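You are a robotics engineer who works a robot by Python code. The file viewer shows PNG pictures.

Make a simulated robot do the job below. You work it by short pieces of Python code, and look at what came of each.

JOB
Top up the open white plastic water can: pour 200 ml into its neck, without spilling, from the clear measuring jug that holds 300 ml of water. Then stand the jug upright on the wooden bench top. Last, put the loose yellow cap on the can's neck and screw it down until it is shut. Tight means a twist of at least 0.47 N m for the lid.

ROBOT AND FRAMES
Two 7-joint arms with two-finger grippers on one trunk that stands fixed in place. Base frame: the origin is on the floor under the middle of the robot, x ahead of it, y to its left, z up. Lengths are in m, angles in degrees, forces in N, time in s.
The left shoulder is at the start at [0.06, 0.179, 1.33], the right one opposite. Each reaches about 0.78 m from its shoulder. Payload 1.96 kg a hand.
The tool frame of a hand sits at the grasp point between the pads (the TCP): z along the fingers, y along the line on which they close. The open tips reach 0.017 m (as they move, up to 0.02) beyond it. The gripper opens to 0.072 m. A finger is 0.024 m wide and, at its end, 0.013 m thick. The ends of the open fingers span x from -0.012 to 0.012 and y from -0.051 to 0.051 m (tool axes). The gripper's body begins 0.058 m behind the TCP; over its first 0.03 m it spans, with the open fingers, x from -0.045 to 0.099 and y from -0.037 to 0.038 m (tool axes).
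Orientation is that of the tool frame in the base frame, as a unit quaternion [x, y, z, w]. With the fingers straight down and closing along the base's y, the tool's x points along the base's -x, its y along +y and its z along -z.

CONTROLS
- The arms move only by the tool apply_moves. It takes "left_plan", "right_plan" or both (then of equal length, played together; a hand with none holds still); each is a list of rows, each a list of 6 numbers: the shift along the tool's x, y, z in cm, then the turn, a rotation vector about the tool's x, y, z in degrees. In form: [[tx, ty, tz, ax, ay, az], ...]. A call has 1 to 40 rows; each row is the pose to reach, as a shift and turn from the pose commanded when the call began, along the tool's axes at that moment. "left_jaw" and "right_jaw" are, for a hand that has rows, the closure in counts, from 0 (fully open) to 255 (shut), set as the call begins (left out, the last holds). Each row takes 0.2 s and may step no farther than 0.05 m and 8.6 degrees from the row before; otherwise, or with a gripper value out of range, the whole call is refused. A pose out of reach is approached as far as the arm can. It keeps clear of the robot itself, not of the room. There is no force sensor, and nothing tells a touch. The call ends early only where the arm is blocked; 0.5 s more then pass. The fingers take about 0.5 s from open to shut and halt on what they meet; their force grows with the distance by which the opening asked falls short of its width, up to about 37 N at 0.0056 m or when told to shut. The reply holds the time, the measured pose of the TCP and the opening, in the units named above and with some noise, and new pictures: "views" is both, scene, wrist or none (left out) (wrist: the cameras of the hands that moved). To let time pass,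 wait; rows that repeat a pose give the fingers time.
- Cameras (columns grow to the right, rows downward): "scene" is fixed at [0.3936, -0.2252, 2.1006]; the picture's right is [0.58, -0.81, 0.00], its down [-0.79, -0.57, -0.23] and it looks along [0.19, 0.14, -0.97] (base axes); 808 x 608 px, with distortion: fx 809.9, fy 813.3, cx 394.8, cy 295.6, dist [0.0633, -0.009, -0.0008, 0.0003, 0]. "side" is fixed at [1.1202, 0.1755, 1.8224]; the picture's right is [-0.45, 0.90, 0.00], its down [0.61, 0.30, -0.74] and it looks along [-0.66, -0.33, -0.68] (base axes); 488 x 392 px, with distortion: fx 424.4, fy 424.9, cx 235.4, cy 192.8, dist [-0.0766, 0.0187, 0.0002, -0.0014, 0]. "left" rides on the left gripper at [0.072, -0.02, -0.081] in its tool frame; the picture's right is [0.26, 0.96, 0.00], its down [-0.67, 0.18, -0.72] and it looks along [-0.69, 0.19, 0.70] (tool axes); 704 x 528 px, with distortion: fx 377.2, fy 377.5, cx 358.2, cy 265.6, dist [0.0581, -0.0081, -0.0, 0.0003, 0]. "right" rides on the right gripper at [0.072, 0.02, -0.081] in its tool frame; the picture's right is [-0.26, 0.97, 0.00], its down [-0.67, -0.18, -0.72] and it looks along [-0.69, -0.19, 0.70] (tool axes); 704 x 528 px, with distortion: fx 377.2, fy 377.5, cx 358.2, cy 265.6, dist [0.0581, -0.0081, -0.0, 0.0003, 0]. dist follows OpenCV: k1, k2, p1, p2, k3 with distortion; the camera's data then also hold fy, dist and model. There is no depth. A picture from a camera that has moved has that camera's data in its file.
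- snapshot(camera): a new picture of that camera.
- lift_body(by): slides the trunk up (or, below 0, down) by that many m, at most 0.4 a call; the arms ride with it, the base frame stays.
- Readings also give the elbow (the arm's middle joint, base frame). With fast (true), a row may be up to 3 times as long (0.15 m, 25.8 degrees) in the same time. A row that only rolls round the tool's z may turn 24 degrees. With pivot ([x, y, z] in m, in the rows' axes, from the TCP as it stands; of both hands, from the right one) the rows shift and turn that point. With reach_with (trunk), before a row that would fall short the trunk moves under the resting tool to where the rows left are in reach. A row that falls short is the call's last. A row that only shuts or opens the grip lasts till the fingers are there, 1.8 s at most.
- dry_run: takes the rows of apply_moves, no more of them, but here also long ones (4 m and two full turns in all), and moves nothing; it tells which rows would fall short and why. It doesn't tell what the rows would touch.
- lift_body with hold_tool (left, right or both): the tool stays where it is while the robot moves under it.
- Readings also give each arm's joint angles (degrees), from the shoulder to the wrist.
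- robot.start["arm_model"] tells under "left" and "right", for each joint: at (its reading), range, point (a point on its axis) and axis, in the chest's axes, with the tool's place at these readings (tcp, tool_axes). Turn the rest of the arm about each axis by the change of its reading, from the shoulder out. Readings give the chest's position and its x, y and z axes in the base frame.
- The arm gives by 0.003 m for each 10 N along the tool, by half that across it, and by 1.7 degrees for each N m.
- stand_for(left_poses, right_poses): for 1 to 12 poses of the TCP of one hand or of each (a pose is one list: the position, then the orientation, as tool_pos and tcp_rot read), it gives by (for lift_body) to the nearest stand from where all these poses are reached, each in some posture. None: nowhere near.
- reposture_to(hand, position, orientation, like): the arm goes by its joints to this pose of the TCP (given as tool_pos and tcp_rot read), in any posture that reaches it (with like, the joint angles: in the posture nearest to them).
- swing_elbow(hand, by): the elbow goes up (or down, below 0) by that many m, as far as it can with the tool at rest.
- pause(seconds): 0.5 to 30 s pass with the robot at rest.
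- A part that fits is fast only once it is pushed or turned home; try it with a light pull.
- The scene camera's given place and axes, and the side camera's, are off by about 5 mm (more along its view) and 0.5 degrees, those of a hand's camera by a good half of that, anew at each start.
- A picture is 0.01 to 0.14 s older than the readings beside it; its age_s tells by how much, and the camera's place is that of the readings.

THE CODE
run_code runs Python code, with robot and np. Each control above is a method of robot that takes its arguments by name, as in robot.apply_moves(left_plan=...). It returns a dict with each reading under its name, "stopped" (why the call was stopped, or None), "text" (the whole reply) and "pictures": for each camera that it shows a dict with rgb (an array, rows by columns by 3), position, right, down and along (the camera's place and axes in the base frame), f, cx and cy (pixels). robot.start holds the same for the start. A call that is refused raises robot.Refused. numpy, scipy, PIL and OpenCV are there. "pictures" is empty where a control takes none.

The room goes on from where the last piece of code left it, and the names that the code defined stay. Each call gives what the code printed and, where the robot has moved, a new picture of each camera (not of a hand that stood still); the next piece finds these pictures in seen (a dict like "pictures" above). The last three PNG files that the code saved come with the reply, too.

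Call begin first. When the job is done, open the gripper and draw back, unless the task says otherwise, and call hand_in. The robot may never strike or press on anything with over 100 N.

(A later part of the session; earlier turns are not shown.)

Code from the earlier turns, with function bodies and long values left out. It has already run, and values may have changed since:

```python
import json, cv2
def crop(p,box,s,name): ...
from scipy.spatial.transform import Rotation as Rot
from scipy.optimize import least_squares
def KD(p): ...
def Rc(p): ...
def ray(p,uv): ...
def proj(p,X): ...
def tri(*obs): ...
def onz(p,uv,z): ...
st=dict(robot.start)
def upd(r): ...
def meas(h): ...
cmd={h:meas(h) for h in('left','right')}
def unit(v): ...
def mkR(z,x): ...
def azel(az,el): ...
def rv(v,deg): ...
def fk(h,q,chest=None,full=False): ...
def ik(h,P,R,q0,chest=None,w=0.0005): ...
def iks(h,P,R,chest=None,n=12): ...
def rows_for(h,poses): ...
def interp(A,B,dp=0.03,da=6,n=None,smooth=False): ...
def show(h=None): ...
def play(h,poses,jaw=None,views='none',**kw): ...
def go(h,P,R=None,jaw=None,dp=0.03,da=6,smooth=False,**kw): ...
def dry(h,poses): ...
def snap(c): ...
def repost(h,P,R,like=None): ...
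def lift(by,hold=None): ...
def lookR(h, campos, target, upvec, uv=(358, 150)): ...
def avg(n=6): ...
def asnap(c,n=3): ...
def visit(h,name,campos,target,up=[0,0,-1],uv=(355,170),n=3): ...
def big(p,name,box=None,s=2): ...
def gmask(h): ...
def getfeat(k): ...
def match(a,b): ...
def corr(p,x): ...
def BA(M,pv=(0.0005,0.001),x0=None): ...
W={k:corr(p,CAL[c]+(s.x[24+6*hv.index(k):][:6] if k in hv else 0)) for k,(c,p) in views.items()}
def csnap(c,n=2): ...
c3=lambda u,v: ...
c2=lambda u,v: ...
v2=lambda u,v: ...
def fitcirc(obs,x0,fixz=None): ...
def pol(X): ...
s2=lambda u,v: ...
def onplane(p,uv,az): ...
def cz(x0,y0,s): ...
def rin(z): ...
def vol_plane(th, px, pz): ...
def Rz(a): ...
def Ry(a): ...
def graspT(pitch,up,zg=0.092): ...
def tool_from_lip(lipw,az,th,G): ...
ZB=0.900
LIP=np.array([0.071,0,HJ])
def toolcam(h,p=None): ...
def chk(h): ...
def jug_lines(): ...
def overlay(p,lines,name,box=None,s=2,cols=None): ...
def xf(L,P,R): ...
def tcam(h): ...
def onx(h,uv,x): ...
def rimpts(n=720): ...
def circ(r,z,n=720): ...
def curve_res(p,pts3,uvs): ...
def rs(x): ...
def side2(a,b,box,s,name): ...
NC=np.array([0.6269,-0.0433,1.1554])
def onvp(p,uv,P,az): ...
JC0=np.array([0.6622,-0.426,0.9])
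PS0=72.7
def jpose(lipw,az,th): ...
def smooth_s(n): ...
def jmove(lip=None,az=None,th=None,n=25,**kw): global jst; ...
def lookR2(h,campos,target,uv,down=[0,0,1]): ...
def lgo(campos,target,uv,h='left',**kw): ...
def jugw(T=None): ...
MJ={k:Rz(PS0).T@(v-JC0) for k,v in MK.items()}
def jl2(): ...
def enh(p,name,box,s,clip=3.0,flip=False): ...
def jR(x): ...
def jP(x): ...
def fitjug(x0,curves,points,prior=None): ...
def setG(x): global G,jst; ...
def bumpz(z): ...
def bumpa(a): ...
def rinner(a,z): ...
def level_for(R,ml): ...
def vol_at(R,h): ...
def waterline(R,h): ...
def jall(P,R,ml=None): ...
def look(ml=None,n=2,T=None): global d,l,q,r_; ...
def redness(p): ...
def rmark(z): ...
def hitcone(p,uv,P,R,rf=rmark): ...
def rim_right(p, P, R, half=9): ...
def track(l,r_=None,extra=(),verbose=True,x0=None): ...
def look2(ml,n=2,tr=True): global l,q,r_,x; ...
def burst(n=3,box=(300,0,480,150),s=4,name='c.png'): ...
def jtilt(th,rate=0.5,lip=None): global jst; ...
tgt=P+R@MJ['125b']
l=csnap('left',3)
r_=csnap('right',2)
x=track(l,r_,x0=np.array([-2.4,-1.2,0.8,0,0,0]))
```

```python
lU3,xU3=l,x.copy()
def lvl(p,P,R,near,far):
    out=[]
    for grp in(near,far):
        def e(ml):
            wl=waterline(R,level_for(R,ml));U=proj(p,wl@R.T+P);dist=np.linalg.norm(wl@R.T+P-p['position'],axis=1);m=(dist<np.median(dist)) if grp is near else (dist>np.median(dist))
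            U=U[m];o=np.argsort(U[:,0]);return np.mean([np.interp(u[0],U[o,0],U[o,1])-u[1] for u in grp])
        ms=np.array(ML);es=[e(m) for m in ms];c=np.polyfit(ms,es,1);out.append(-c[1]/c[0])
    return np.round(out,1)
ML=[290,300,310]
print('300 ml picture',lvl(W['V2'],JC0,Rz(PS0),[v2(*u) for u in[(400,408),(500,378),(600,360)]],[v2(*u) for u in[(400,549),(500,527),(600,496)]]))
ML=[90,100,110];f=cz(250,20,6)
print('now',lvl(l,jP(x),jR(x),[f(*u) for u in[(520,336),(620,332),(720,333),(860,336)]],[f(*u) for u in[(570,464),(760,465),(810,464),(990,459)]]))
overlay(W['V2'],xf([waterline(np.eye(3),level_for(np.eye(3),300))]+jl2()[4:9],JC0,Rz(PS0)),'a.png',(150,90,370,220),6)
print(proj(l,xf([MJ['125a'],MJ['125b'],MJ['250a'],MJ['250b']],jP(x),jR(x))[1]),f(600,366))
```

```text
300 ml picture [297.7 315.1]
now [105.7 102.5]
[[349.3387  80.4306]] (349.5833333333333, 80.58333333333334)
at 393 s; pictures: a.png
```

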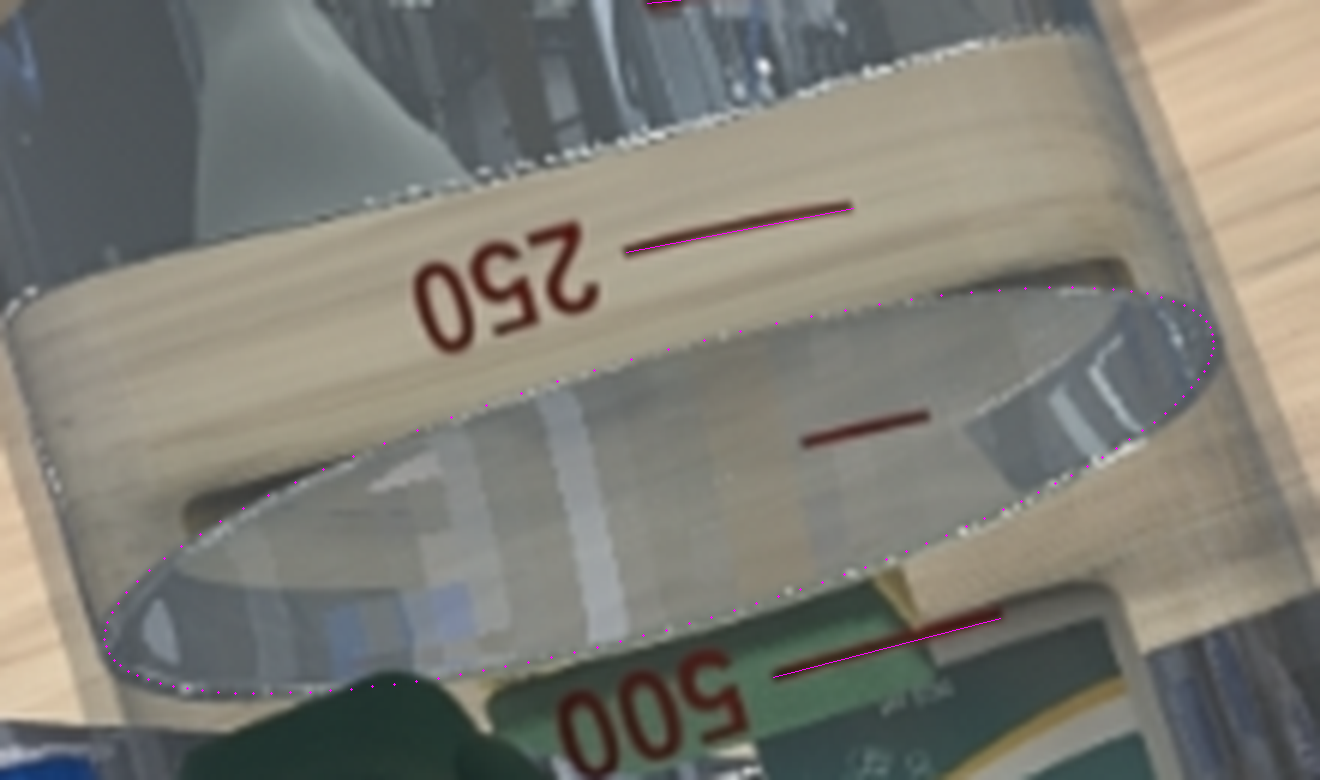

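```python
go('left',[0.44,0.08,1.27],dp=0.025)
setG(xU3);jst=[xU3[:3].copy(),(xU3[3]+xU3[5])%360,0.];print(jst)
JD=np.array([0.678,-0.392,ZB]);PD=72.;lipD=JD+Rz(PD)@LIP
path=interp(cmd['right'],jpose(*jst),n=4,smooth=True);play('right',path)
jmove([0.665,-0.30,1.24],85,0,n=28)
jmove(lipD+[0,0,0.02],PD,0,n=30);upd(robot.pause(seconds=1.5));show('right')
q=csnap('scene',2);d=csnap('side',2);LL=xf(jl2(),*jugw())
overlay(q,LL,'a.png',(550,310,730,490),5.5);overlay(d,LL,'b.png',(60,200,170,320),7)
```

```text
G [-0.0976  0.0045  0.1134] [3.8197 0.0591 2.0649]
[array([ 0.606 , -0.1299,  1.324 ]), np.float64(101.16033935222134), 0.0]
right [ 0.6411 -0.4819  1.0332] z [ 0.9551 -0.263  -0.1367] x [-0.1318  0.0363 -0.9906] w 0.0094 q [9.3, 74.5, -34.0, 76.4, -9.3, -53.8, 37.6] err mm [-2.5  1.6 -0.2] deg [0.  0.  0.5] chest 1.2242 t 411.2
at 411 s; pictures: scene, right, left, side, a.png, b.png
```

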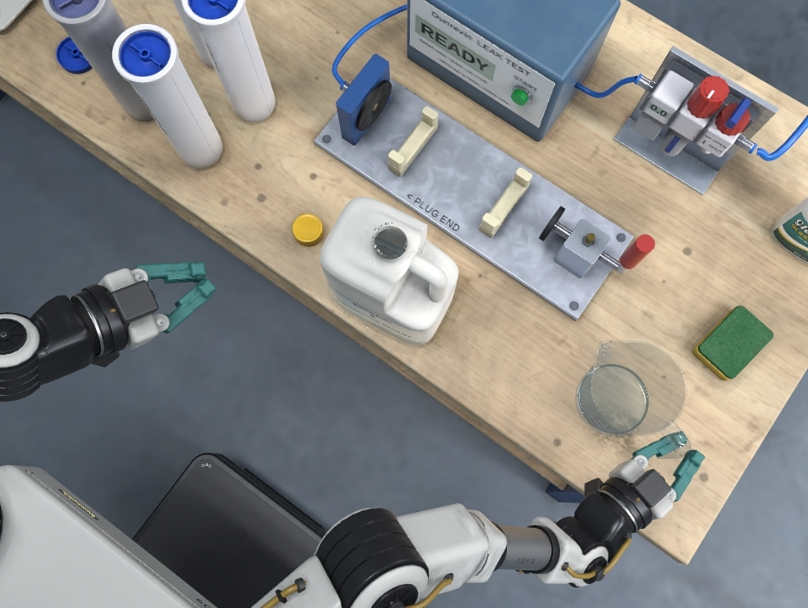

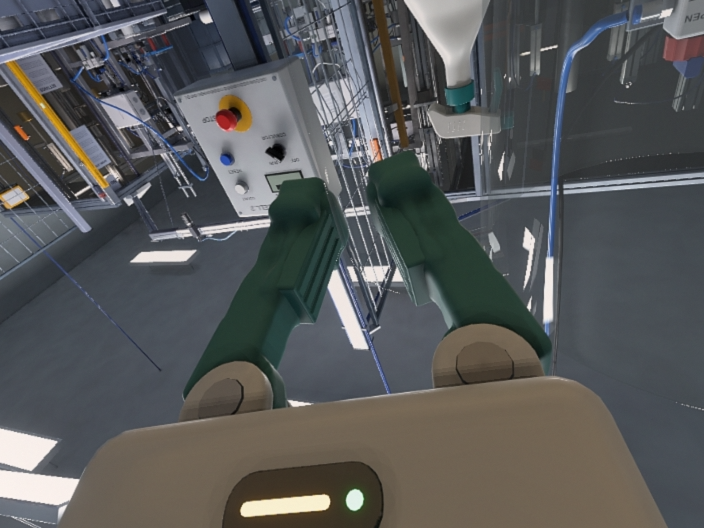

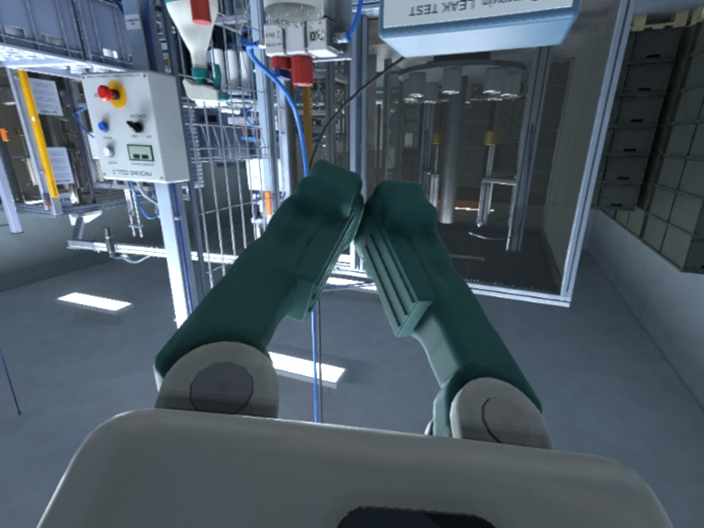

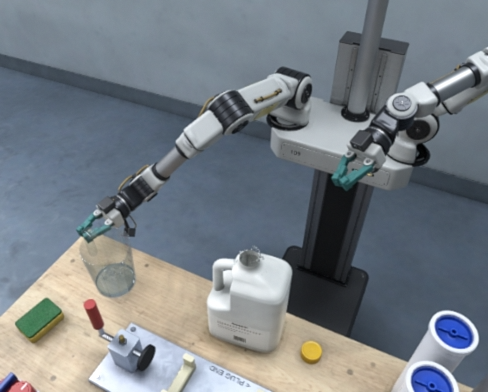

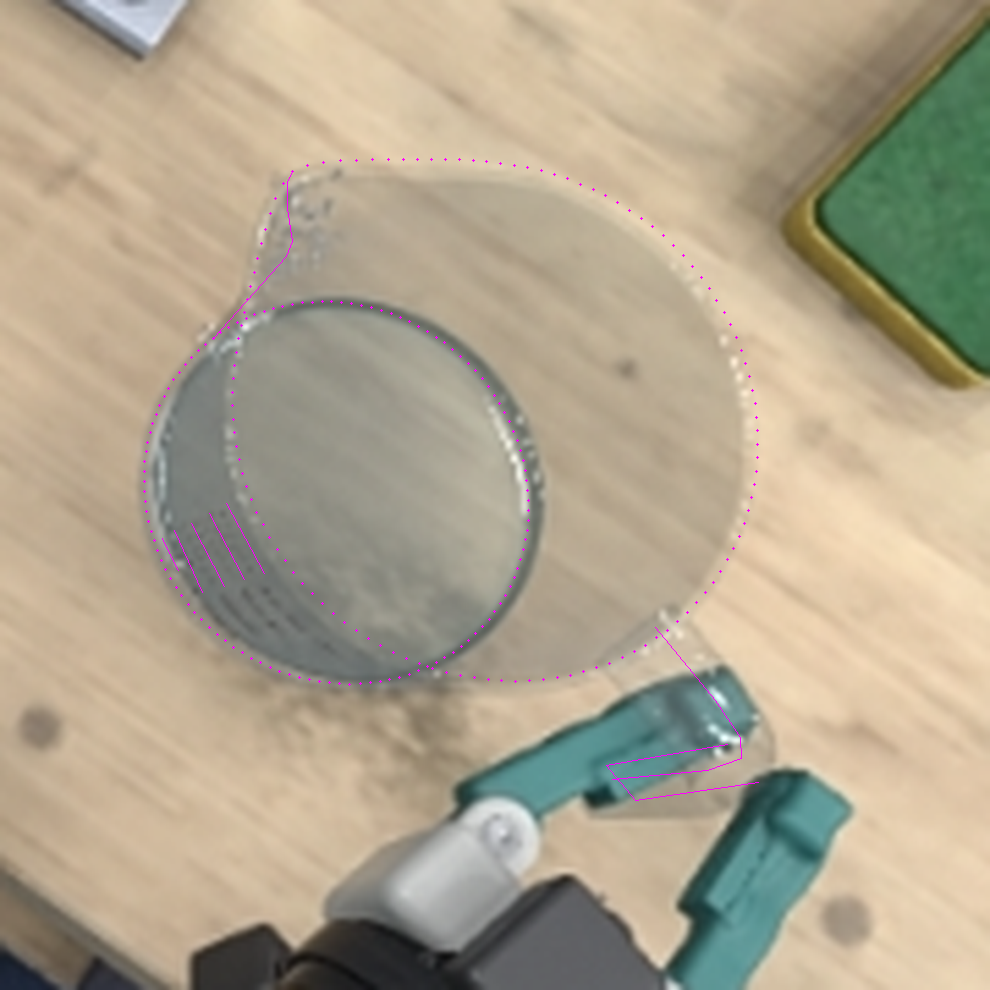

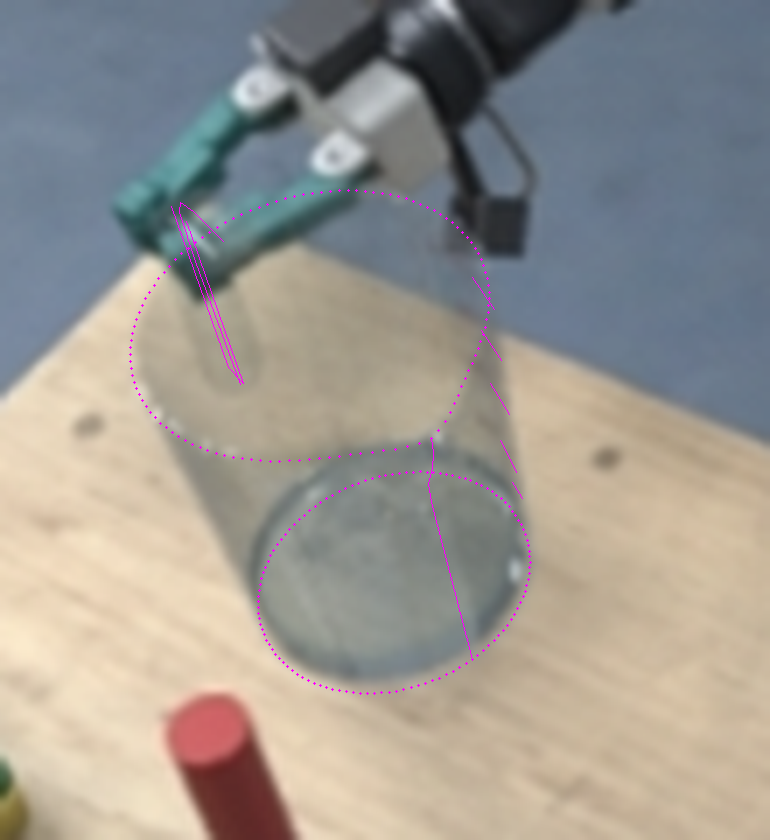

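```python
jmove(lipD+[0,0,-0.0012],PD,0,n=20);upd(robot.pause(seconds=1));show('right')
for j in(222,210,190,160):
    play('right',[cmd['right']]*3,jaw=j);print(j,st['right_width'])
upd(robot.pause(seconds=1.5))
q=csnap('scene',2);LL=xf(jl2(),JD,Rz(PD));overlay(q,LL,'a.png',(550,310,730,490),5.5)
```

```text
right [ 0.6418 -0.483   1.0144] z [ 0.952  -0.2753 -0.1336] x [-0.1289  0.0353 -0.991 ] w 0.0093 q [10.2, 77.8, -33.0, 73.5, -6.9, -53.8, 35.8] err mm [-1.8  0.5  2.2] deg [-0.1 -0.1 -0.2] chest 1.2249 t 416.6
222 0.0093
210 0.0119
190 0.0181
160 0.0271
at 423 s; pictures: scene, right, side, a.png
```

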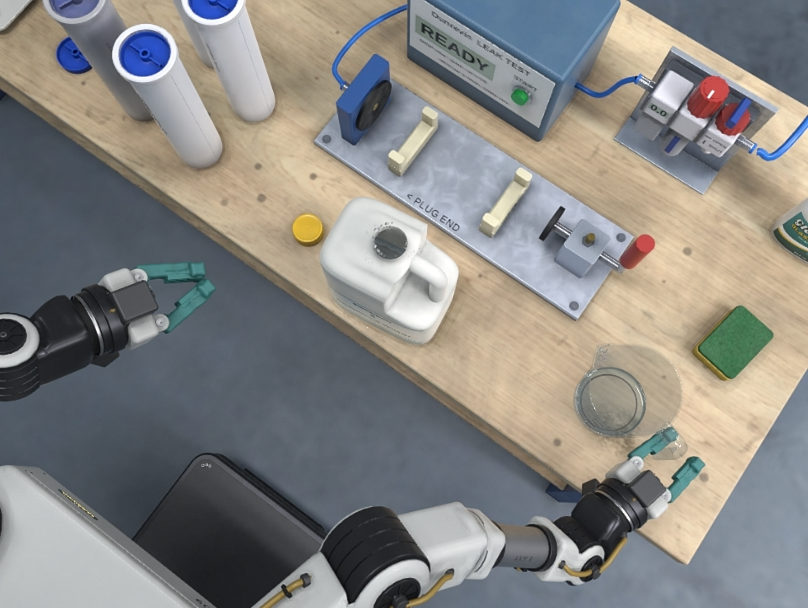

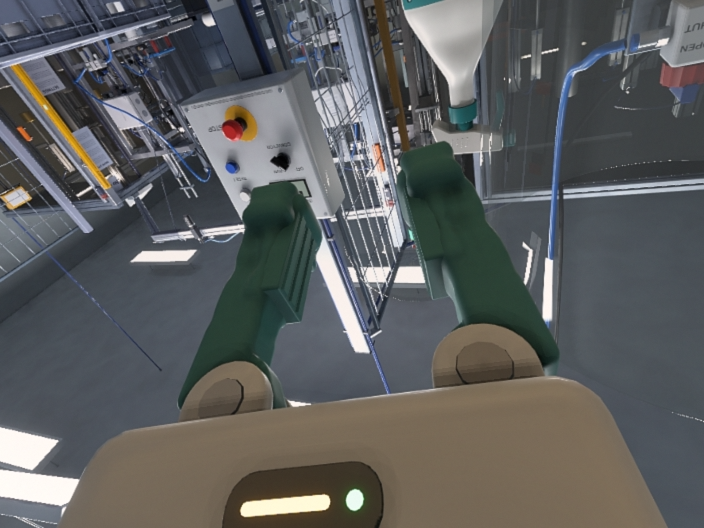

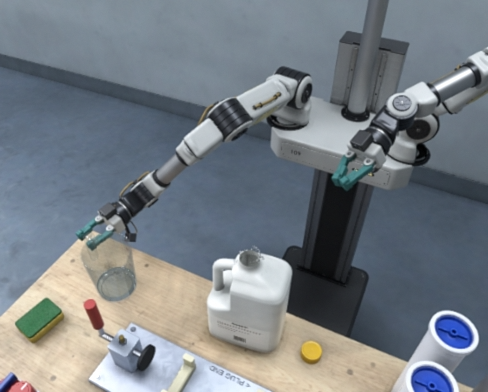

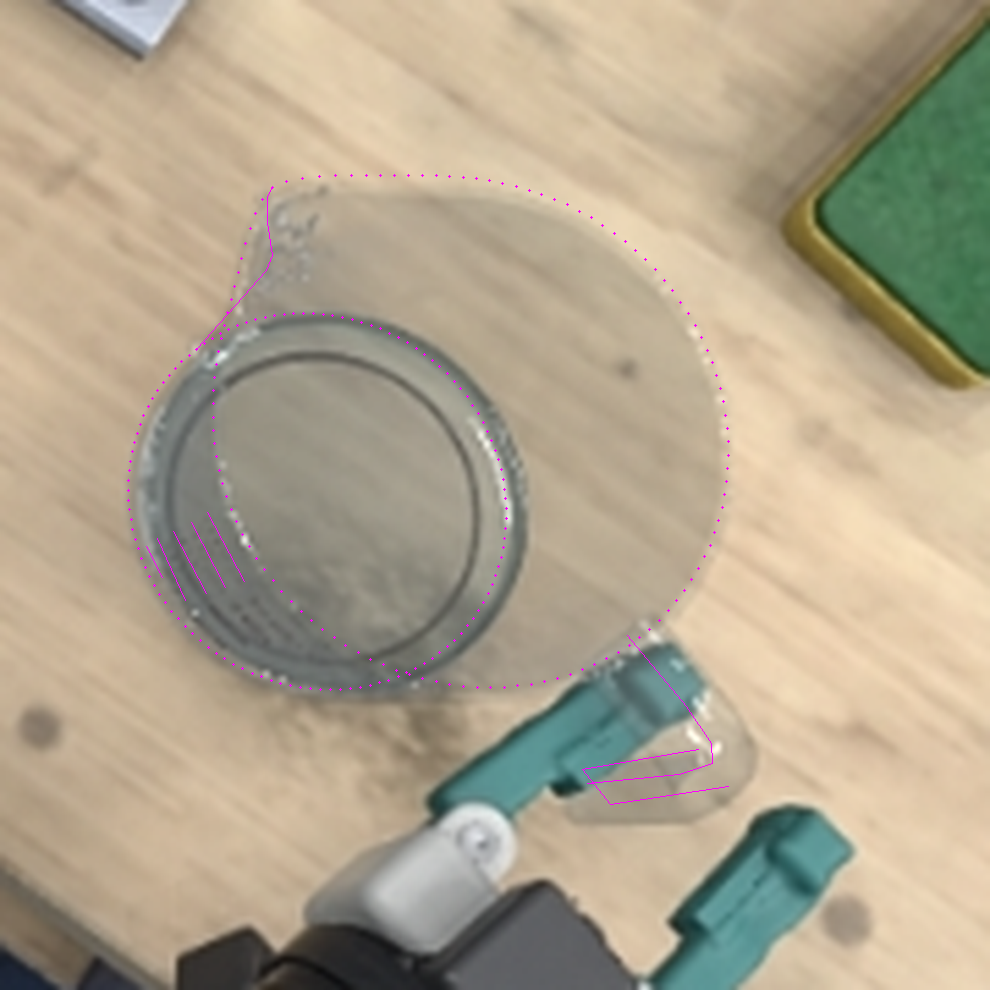

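```python
P,R=cmd['right'];back=-unit([R[0,2],R[1,2],0])
go('right',P+[0,0,-0.003]+back*0.005,dp=0.003);go('right',P+back*0.05+[0,0,-0.002],dp=0.008,smooth=True);go('right',P+back*0.13+[0,0,0.03],dp=0.02)
JD2=np.array([0.6785,-0.3955,ZB]);tg=JD2+Rz(PD)@MJ['125b']
lgo(tg+np.array([-0.19,0.03,0.045]),tg,(350,95),h='right');upd(robot.pause(seconds=3))
p=csnap('right',3);rB=p;show('right')
big(p,'a.png',(240,10,480,180),6)
```

```text
[ 0.5577 -0.3492  0.9789] [ 0.8112 -0.1158 -0.5732] every row is in reach
right [ 0.5577 -0.3476  0.9785] z [ 0.81   -0.1194 -0.5741] x [-0.5862 -0.1903 -0.7875] w 0.0271 q [-12.4, 61.8, -39.4, 108.6, -26.5, -47.0, 31.7] err mm [-0.   1.6 -0.4] deg [-0.2  0.1 -0.2] chest 1.2249 t 431.9
at 432 s; pictures: scene, right, side, a.png
```

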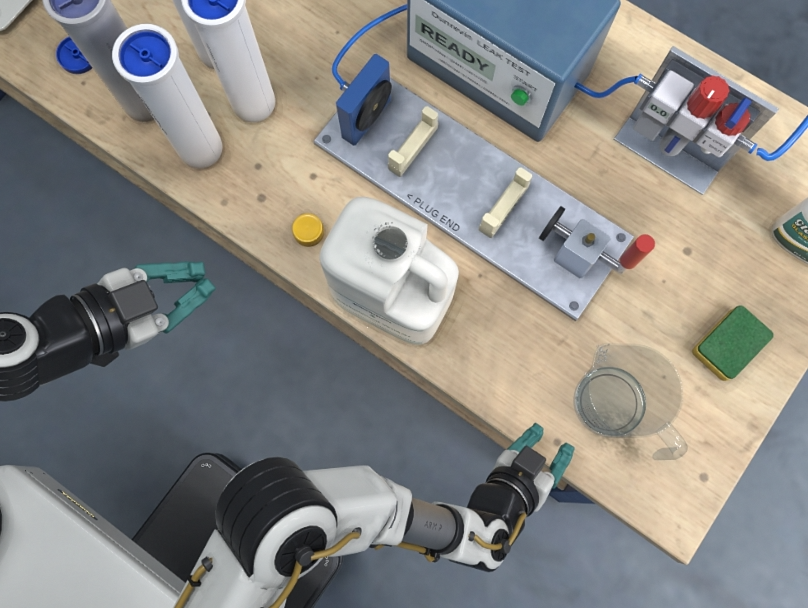

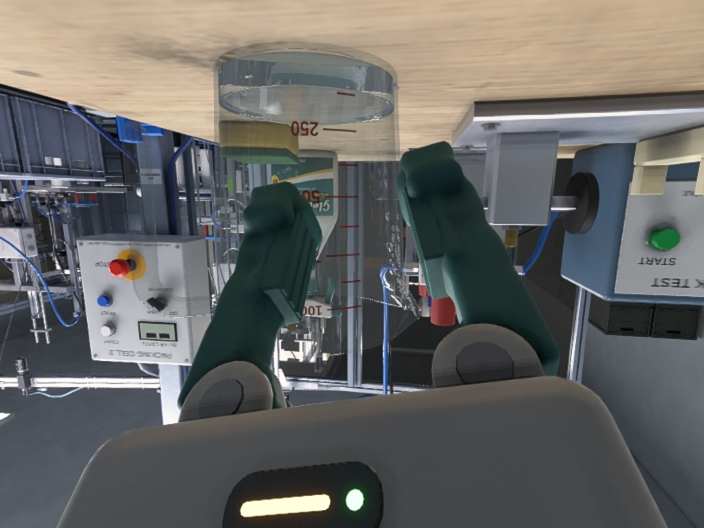

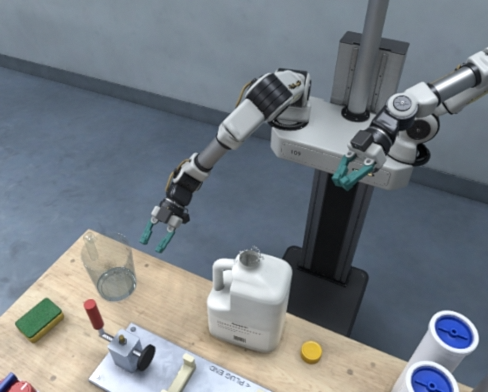

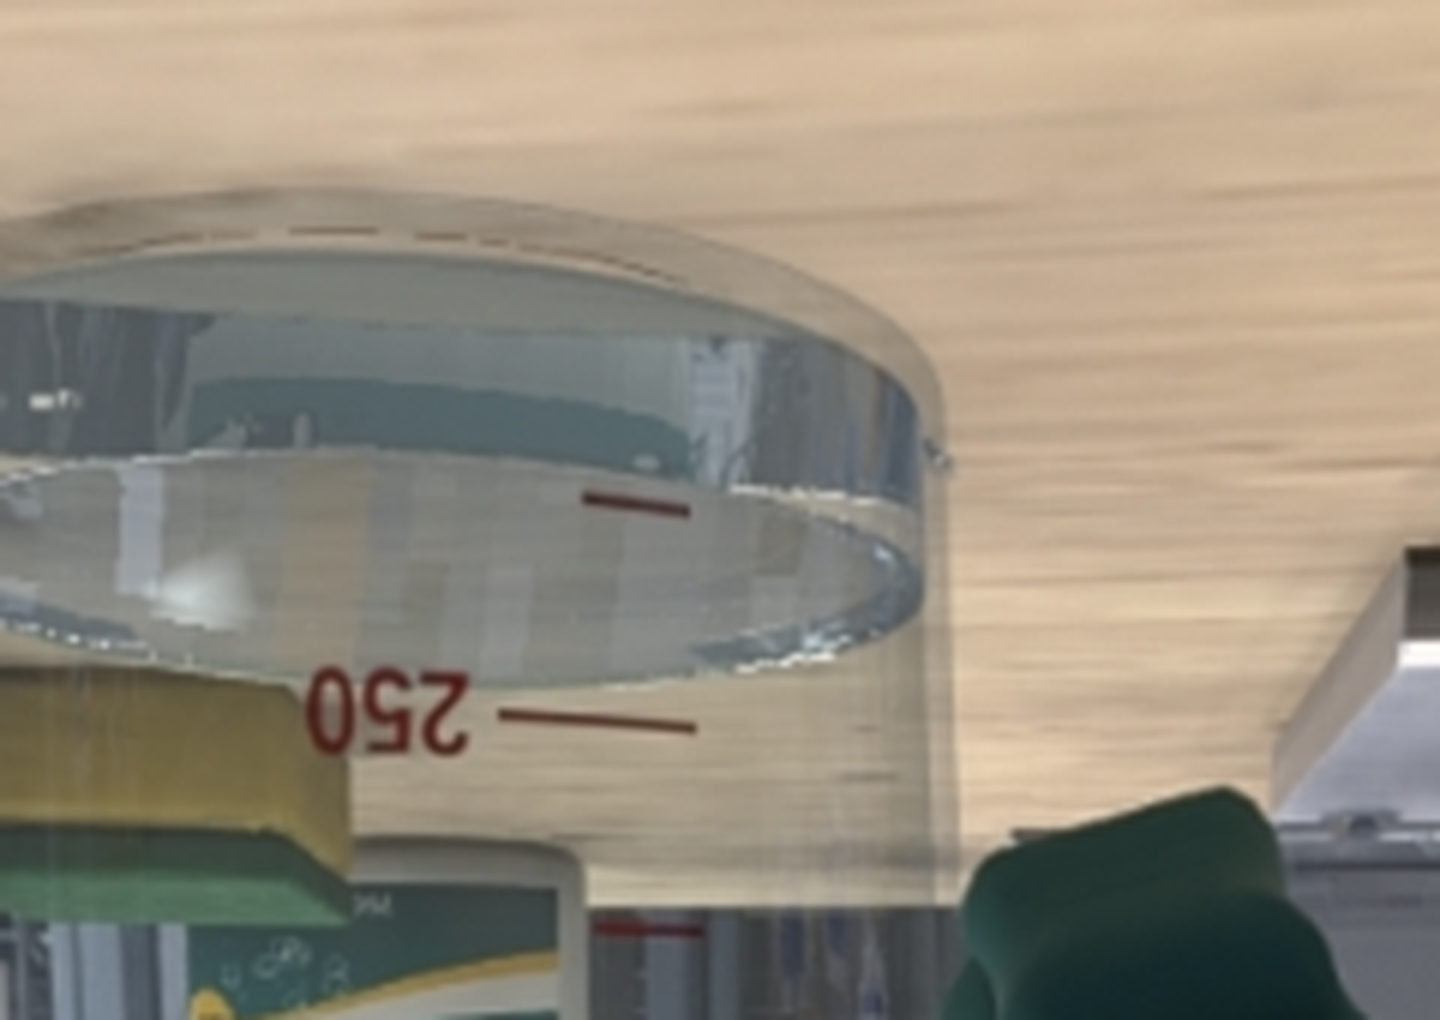

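```python
go('right',[0.47,-0.33,1.10],dp=0.025)
def capR(az,beta,side):
    # tool leans by beta toward azimuth az; side=-1: camera on the robot's side, +1: on the far side
    return mkR(azel(az,-90+beta),azel(az,0)*side)
for side in(-1,1):
  for beta in(20,):
    Pn=np.array([NC[0],NC[1],1.175])
    for q0 in iks('left',Pn,capR(-21,beta,side),1.31,8):
        out=[]
        for az in(34,-21,-76):
            q_,e=ik('left',Pn,capR(az,beta,side),q0,1.31,w=0.002);out.append((np.round(q_).astype(int).tolist(),round(float(e),2)))
        print(side,beta,out)
print(st['left_joint angles'])
```

```text
-1 20 [([-36, 60, -20, 52, 0, 55, 61], 1.78), ([-12, 56, 19, 57, -20, 49, 10], 0.0), ([-7, 60, 20, 52, 0, 55, -60], 1.71)]
-1 20 [([-36, 60, -20, 52, 0, 55, 61], 1.78), ([-35, 58, -28, 57, 30, 51, -13], 0.0), ([-7, 60, 20, 52, 0, 55, -60], 1.71)]
-1 20 [([-12, 74, 51, 36, 112, -78, -104], 0.0), ([5, 70, 62, 57, 115, -61, -155], 0.0), ([21, 74, 76, 84, 90, -53, -172], 9.88)]
1 20 [([-36, 60, -20, 52, 0, 55, -119], 1.78), ([-2, 61, 40, 57, -43, 54, -162], 0.0), ([21, 74, 76, 84, -90, 53, -172], 9.88)]
1 20 [([-15, 70, 37, 36, 125, -74, 74], 0.0), ([1, 64, 49, 57, 128, -57, 22], 0.0), ([1, 77, 64, 36, 134, -72, -48], 0.0)]
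1 20 [([-64, 74, -76, 84, 90, 52, 172], 10.05), ([-42, 63, -45, 57, 47, 55, 161], 0.0), ([-7, 60, 20, 52, 0, 55, 120], 1.72)]
1 20 [([-7, 84, 84, 36, 79, -87, 77], 0.0), ([9, 85, 90, 57, 85, -75, 28], 0.0), ([3, 89, 100, 36, 96, -82, -43], 0.0)]
1 20 [([-36, 60, -20, 52, 0, 55, -119], 1.78), ([-14, 56, 16, 57, -17, 49, -172], 0.0), ([21, 74, 76, 84, -90, 53, -172], 9.88)]
1 20 [([-12, 73, 51, 36, 112, -78, 76], 0.0), ([5, 69, 61, 57, 115, -61, 25], 0.0), ([3, 80, 74, 36, 123, -75, -46], 0.0)]
1 20 [([-38, 71, -39, 36, -160, -69, 55], 0.0), ([-33, 57, -23, 57, -156, -50, -10], 0.0), ([-19, 67, -8, 36, -154, -69, -68], 0.0)]
1 20 [([-44, 78, -66, 36, -131, -73, 48], 0.0), ([-45, 66, -53, 57, -124, -58, -22], 0.0), ([-29, 71, -41, 36, -122, -75, -75], 0.0)]
[101.0, 40.4, 124.5, 141.3, 74.9, -22.7, -114.4]
at 434 s; pictures: scene, right, side
```

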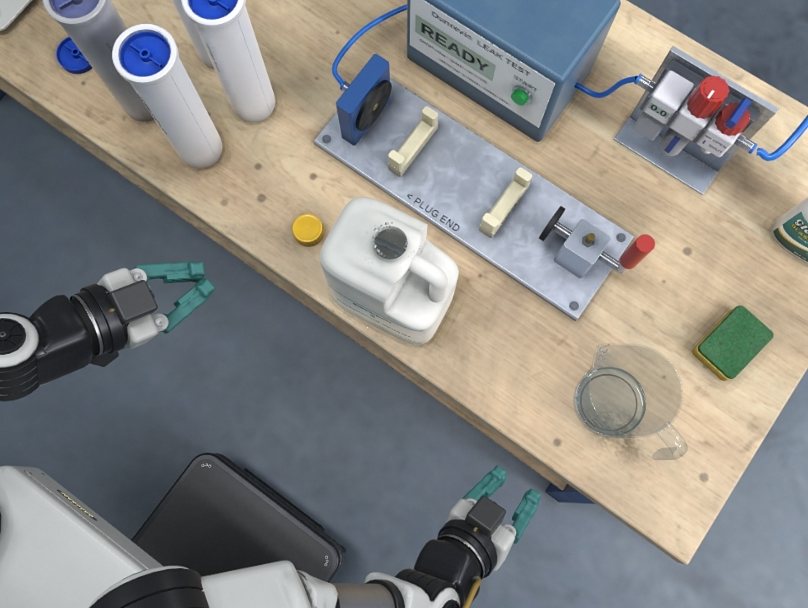

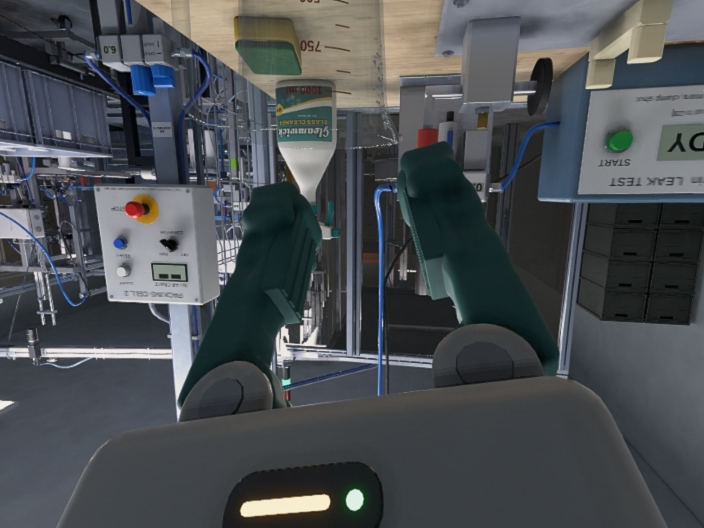

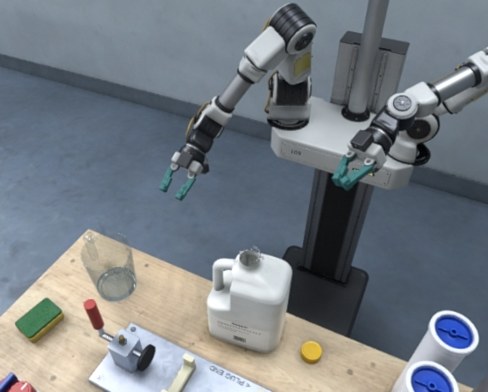

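```python
lift(0.07,'both')
go('left',[0.47,0.17,1.24],capR(-5,30,-1),jaw=20,dp=0.02);show('left')
P,R=cmd['left'];path=[(P,R@rv([0,0,1],-a)) for a in np.arange(8,180.1,8).tolist()+[180]]
r=dry('left',path)
if 'every row' in r['text']:
    play('left',path);show('left')
    CAPC=np.array([0.6301,0.1194,0.914]);BETA=20
    def capP(Q,az): R=capR(az,BETA,1);return np.array(Q)-0.0095*R[:,2],R
    path=interp(cmd['left'],capP([0.60,0.135,1.18],-5),0.025)+interp(capP([0.60,0.135,1.18],-5),capP(CAPC+[0,0.004,0.09],-5),0.02)
    r=dry('left',path+[capP(CAPC,-5)])
    if 'every row' in r['text']: play('left',path[:-5]);show()
```

```text
None
left [0.4397 0.0797 1.2682] z [ 0.8283 -0.3239 -0.4572] x [-0.3208  0.3949 -0.8609] w 0.0 q [88.5, 46.0, 108.6, 146.5, 48.8, -30.4, -97.3] err mm [-0.3 -0.3 -1.8] deg [-0.2 -0.2 -0. ] chest 1.2802 t 435.4
right [ 0.4677 -0.3278  1.1006] z [ 0.81   -0.1177 -0.5744] x [-0.5861 -0.1894 -0.7878] w 0.0271 q [-21.8, 43.1, -48.7, 134.0, -31.2, -52.5, 26.2] err mm [-2.3  2.2  0.6] deg [-0.   0.1 -0.1] chest 1.2802 t 435.4
left [0.4685 0.1696 1.2378] z [ 0.5057 -0.0477 -0.8614] x [-0.858   0.076  -0.5079] w 0.0664 q [82.5, 36.9, 97.2, 124.9, 117.2, -41.9, -136.5] err mm [-1.5 -0.4 -2.2] deg [-0.2 -0.5 -0.1] chest 1.2828 t 437.5
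every row is in reach
left [0.4699 0.1685 1.2389] z [ 0.5045 -0.0403 -0.8625] x [ 0.8595 -0.0719  0.5061] w 0.0664 q [85.1, 19.3, 93.1, 124.4, 141.4, -30.2, 27.3] err mm [-0.1 -1.5 -1.1] deg [ 0.1 -0.4  0.3] chest 1.2804 t 443.1
every row is in reach
left [0.6108 0.1291 1.1089] z [ 0.3455 -0.0278 -0.938 ] x [ 0.9349 -0.0762  0.3466] w 0.0664 q [27.5, 56.9, 50.1, 82.7, 120.4, -44.8, 34.9] err mm [ 0.7 -1.  -1.8] deg [-0.  -0.3  0.3] chest 1.2814 t 445.6
right [ 0.4693 -0.3283  1.1013] z [ 0.8108 -0.1211 -0.5726] x [-0.5852 -0.1868 -0.7891] w 0.0271 q [-21.7, 43.1, -48.7, 134.2, -31.1, -52.8, 26.1] err mm [-0.7  1.7  1.3] deg [-0.  -0.  -0.3] chest 1.2814 t 445.6
at 446 s; pictures: scene, left, side
```

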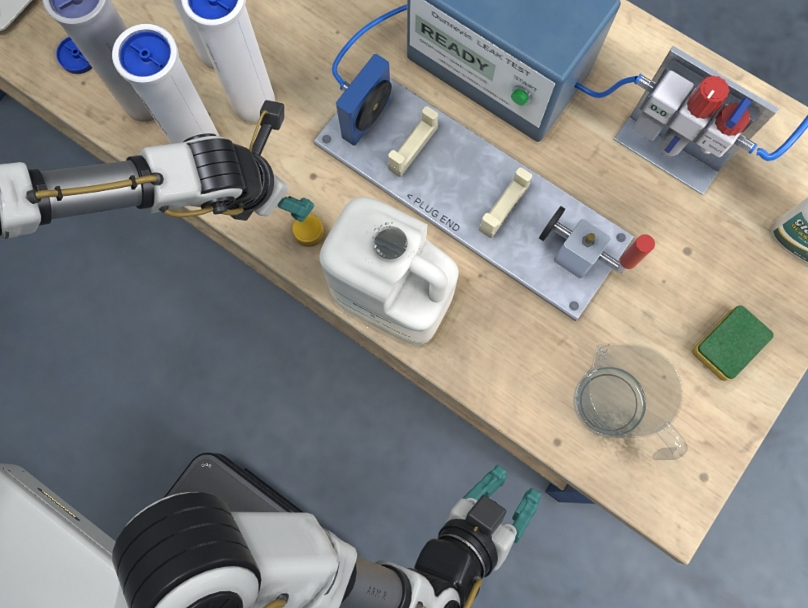

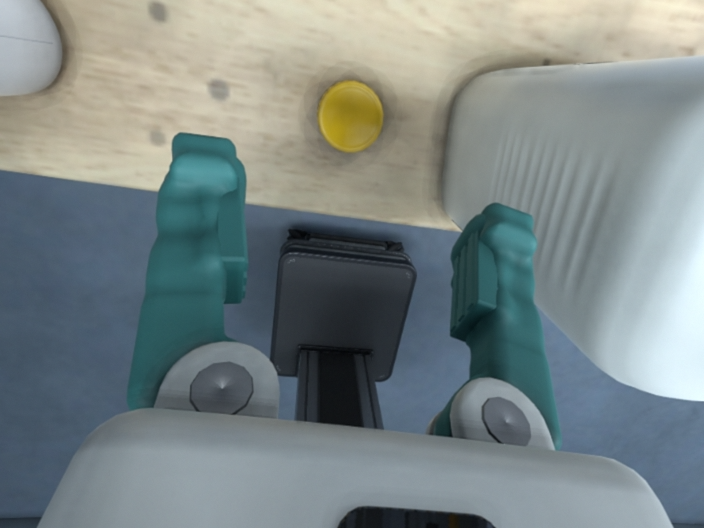

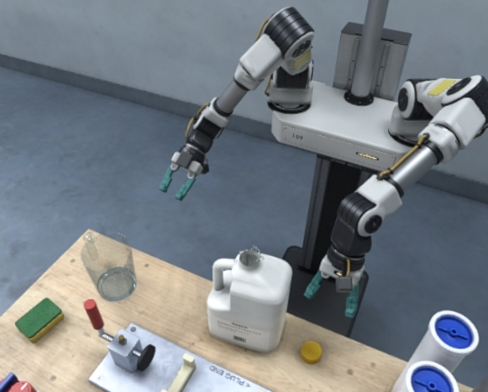

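```python
def yellow(p):
    a=p['rgb'].astype(float);return (np.minimum(a[...,0],a[...,1]*1.25)-a[...,2])/(a[...,0]+12)
def capcontour(p,near,thr=0.52,up=4):
    y=cv2.resize(yellow(p).astype(np.float32),None,fx=up,fy=up,interpolation=cv2.INTER_LINEAR);m=(y>thr).astype(np.uint8)
    cs,_=cv2.findContours(m,cv2.RETR_EXTERNAL,cv2.CHAIN_APPROX_NONE);cs=[c for c in cs if len(c)>60]
    c=min(cs,key=lambda c:np.linalg.norm(c[:,0].mean(0)/up-near)-0.01*len(c));return (c[::6,0]+.5)/up-.5
def capsil(C,R,r,h,ch=0.0012):
    X=np.vstack([circ(r,0,90),circ(r,h-ch,90),circ(r-ch,h,90)]);return X@R.T+C
def silres(p,X,uv):
    hull=cv2.convexHull(proj(p,X).astype(np.float32))[:,0].astype(float);e=np.roll(hull,-1,0)-hull;n=np.c_[e[:,1],-e[:,0]];n/=np.linalg.norm(n,axis=1)[:,None]+1e-12
    if ((hull.mean(0)-hull)*n).sum(1).mean()>0:n=-n
    return ((uv[:,None,:]-hull[None])*n[None]).sum(2).max(1)
la=csnap('left',2)
go('left',*capP(CAPC+[0,0,0.045],-5),dp=0.015,smooth=True);upd(robot.pause(seconds=0.6));show('left');Pc,Rc_=chk('left')
lb=csnap('left',2)
obs=[(p,capcontour(p,proj(p,CAPC)[0])) for p in(W['L4'],W['L5'],W['L6'],la,lb)]
s1=least_squares(lambda x:np.concatenate([silres(p,capsil(x[:3],np.eye(3),x[3],x[4]),uv) for p,uv in obs]),[0.630,0.119,0.9,0.0235,0.022],x_scale=0.001,diff_step=1e-4,loss='soft_l1');print(s1.x,np.std(s1.fun))
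CR,CH=s1.x[3:]
s2_=least_squares(lambda x:silres(lb,capsil(np.r_[x,ZB],np.eye(3),CR,CH),obs[-1][1]),s1.x[:2],x_scale=0.001,diff_step=1e-4,loss='soft_l1');print(s2_.x,np.std(s2_.fun),'cap minus hand',s2_.x-Pc[:2],'wanted',CAPC[:2]-capP(CAPC,-5)[0][:2])
overlay(lb,[capsil(np.r_[s2_.x,ZB],np.eye(3),CR,CH)],'a.png',(140,40,560,340),3)
```

```text
left [0.6279 0.118  0.9665] z [ 0.3496 -0.0264 -0.9365] x [ 0.9332 -0.0785  0.3505] w 0.0664 q [17.5, 76.6, 40.4, 68.7, 111.4, -35.4, 38.9] err mm [ 1.  -1.7 -1.4] deg [ 0.1 -0.5  0.3] chest 1.2814 t 449.6
left by camera [0.6285 0.1161 0.9669] vs cmd mm [ 1.6 -3.6 -1. ] deg [-0.05 -0.18  0.33]
[0.6307 0.1191 0.8994 0.0224 0.021 ] 4.207949792059443
[0.6305 0.1185] 1.1189293220605125 cap minus hand [0.0021 0.0024] wanted [ 0.0032 -0.0003]
at 450 s; pictures: scene, left, side, a.png
```

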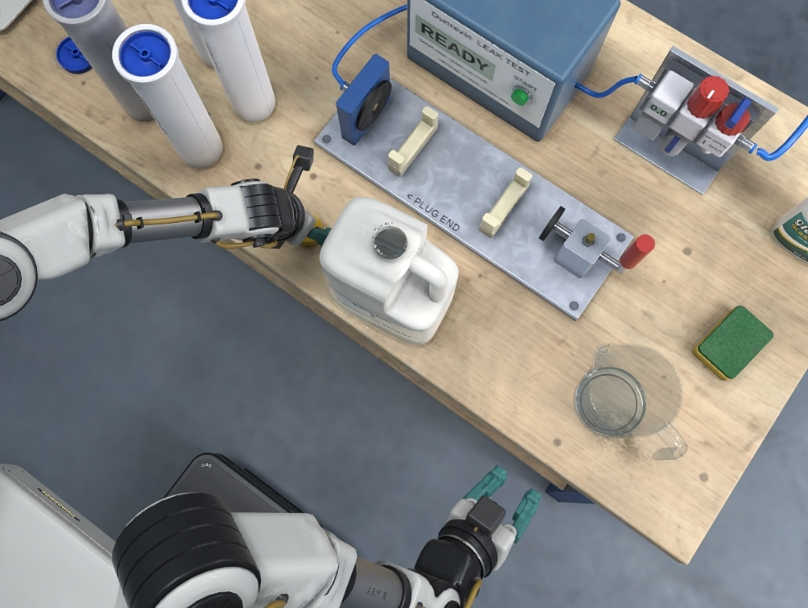

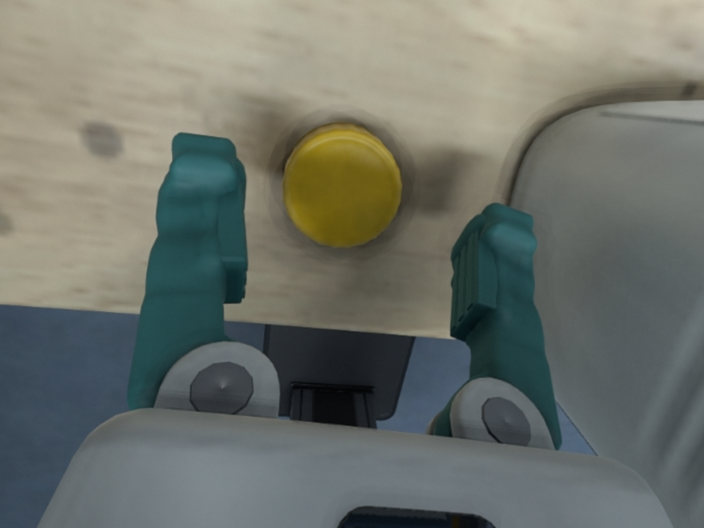

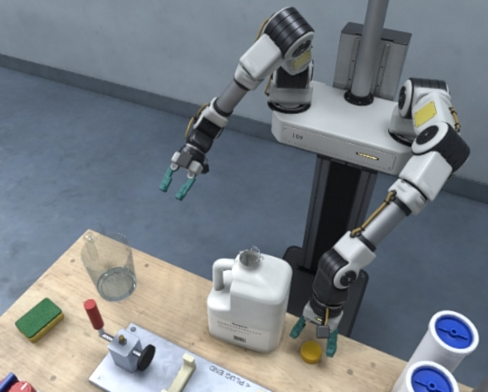

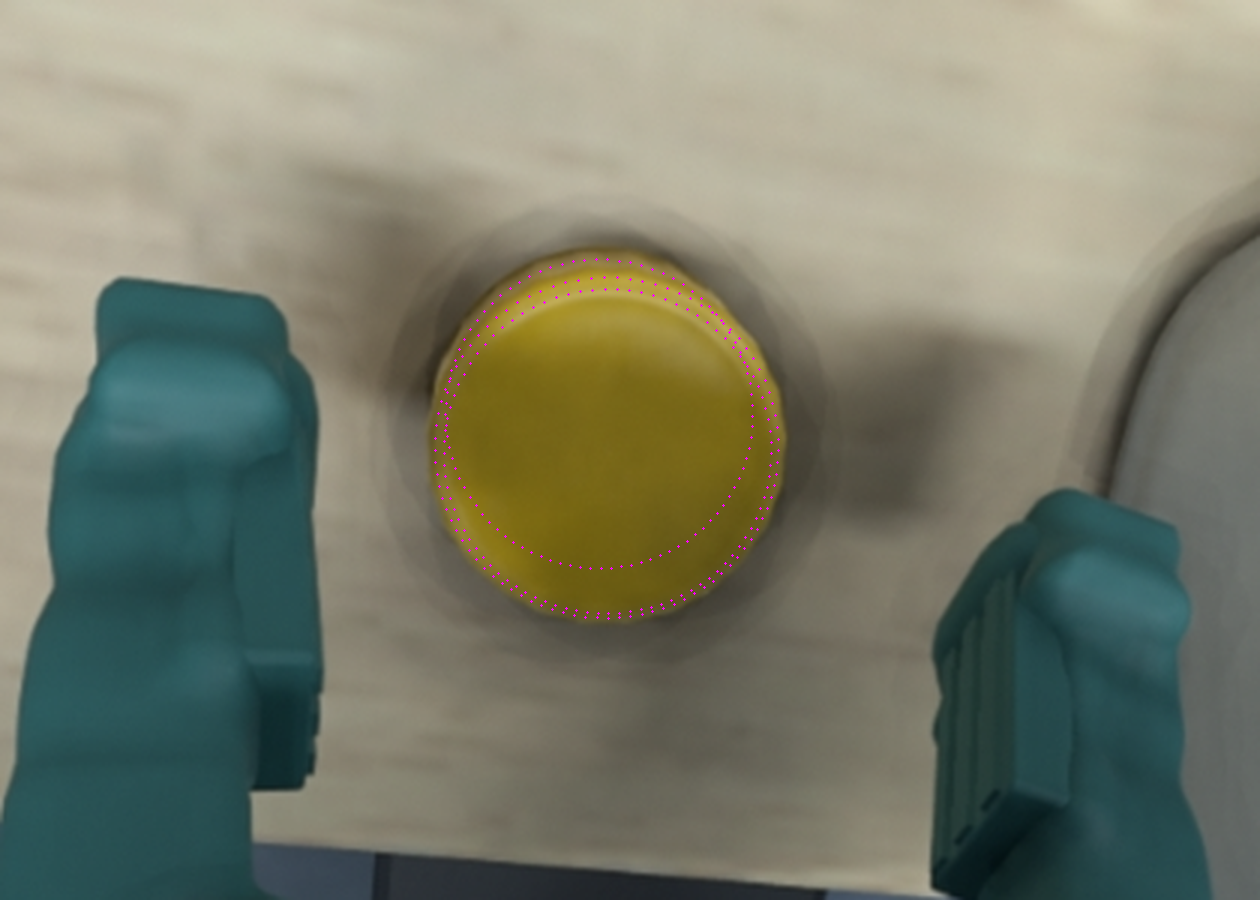

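```python
obs=[(p,capcontour(p,proj(p,CAPC)[0],thr)) for p,thr in((W['L5'],0.5),(W['L6'],0.5),(la,0.42),(lb,0.42))]
s1=least_squares(lambda x:np.concatenate([silres(p,capsil(x[:3],np.eye(3),x[3],x[4]),uv) for p,uv in obs]),[0.630,0.119,0.9,0.0235,0.022],x_scale=0.001,diff_step=1e-4,loss='cauchy');print(s1.x,np.median(abs(s1.fun)))
CR,CH=0.0232,0.022
cmd['left']=(cmd['left'][0]+[0.0012,-0.0027,-0.0012],Rot.from_rotvec(np.radians([0,-0.3,0.3])).as_matrix()@cmd['left'][1])
CAPC=np.array([0.6305,0.1187,0.914])
go('left',*capP(CAPC+[0,0,0.02],-5),dp=0.008,smooth=True);go('left',*capP(CAPC,-5),dp=0.004,smooth=True);upd(robot.pause(seconds=0.6));show('left');Pc,Rc_=chk('left')
lc=csnap('left',2);uv=capcontour(lc,proj(lc,CAPC)[0],0.42)
s2_=least_squares(lambda x:silres(lc,capsil(x,np.eye(3),CR,CH),uv),np.r_[CAPC[:2],ZB],x_scale=0.001,diff_step=1e-4,loss='cauchy');print(s2_.x,np.median(abs(s2_.fun)),'cap minus hand',s2_.x-Pc,'wanted',np.r_[CAPC[:2],ZB]-capP(CAPC,-5)[0])
overlay(lc,[capsil(s2_.x,np.eye(3),CR,CH)],'a.png',(140,90,560,400),3);big(snap('side'),'b.png',(270,290,370,380),9)
```

```text
[0.6312 0.1188 0.8996 0.0232 0.0211] 0.5709860211344786
left [0.6274 0.1199 0.9236] z [ 0.3415 -0.0314 -0.9394] x [ 0.9354 -0.0857  0.3429] w 0.0664 q [15.8, 83.7, 39.0, 62.6, 110.1, -33.2, 37.2] err mm [0.1 0.9 0.7] deg [-0.  -0.1 -0.2] chest 1.2814 t 453.3
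left by camera [0.6285 0.1196 0.9232] vs cmd mm [1.2 0.7 0.3] deg [ 0.   -0.03 -0.11]
[0.6318 0.1202 0.9009] 0.4876506345162054 cap minus hand [ 0.0034  0.0005 -0.0223] wanted [ 0.0032 -0.0003 -0.0229]
at 453 s; pictures: scene, left, side, a.png, b.png
```

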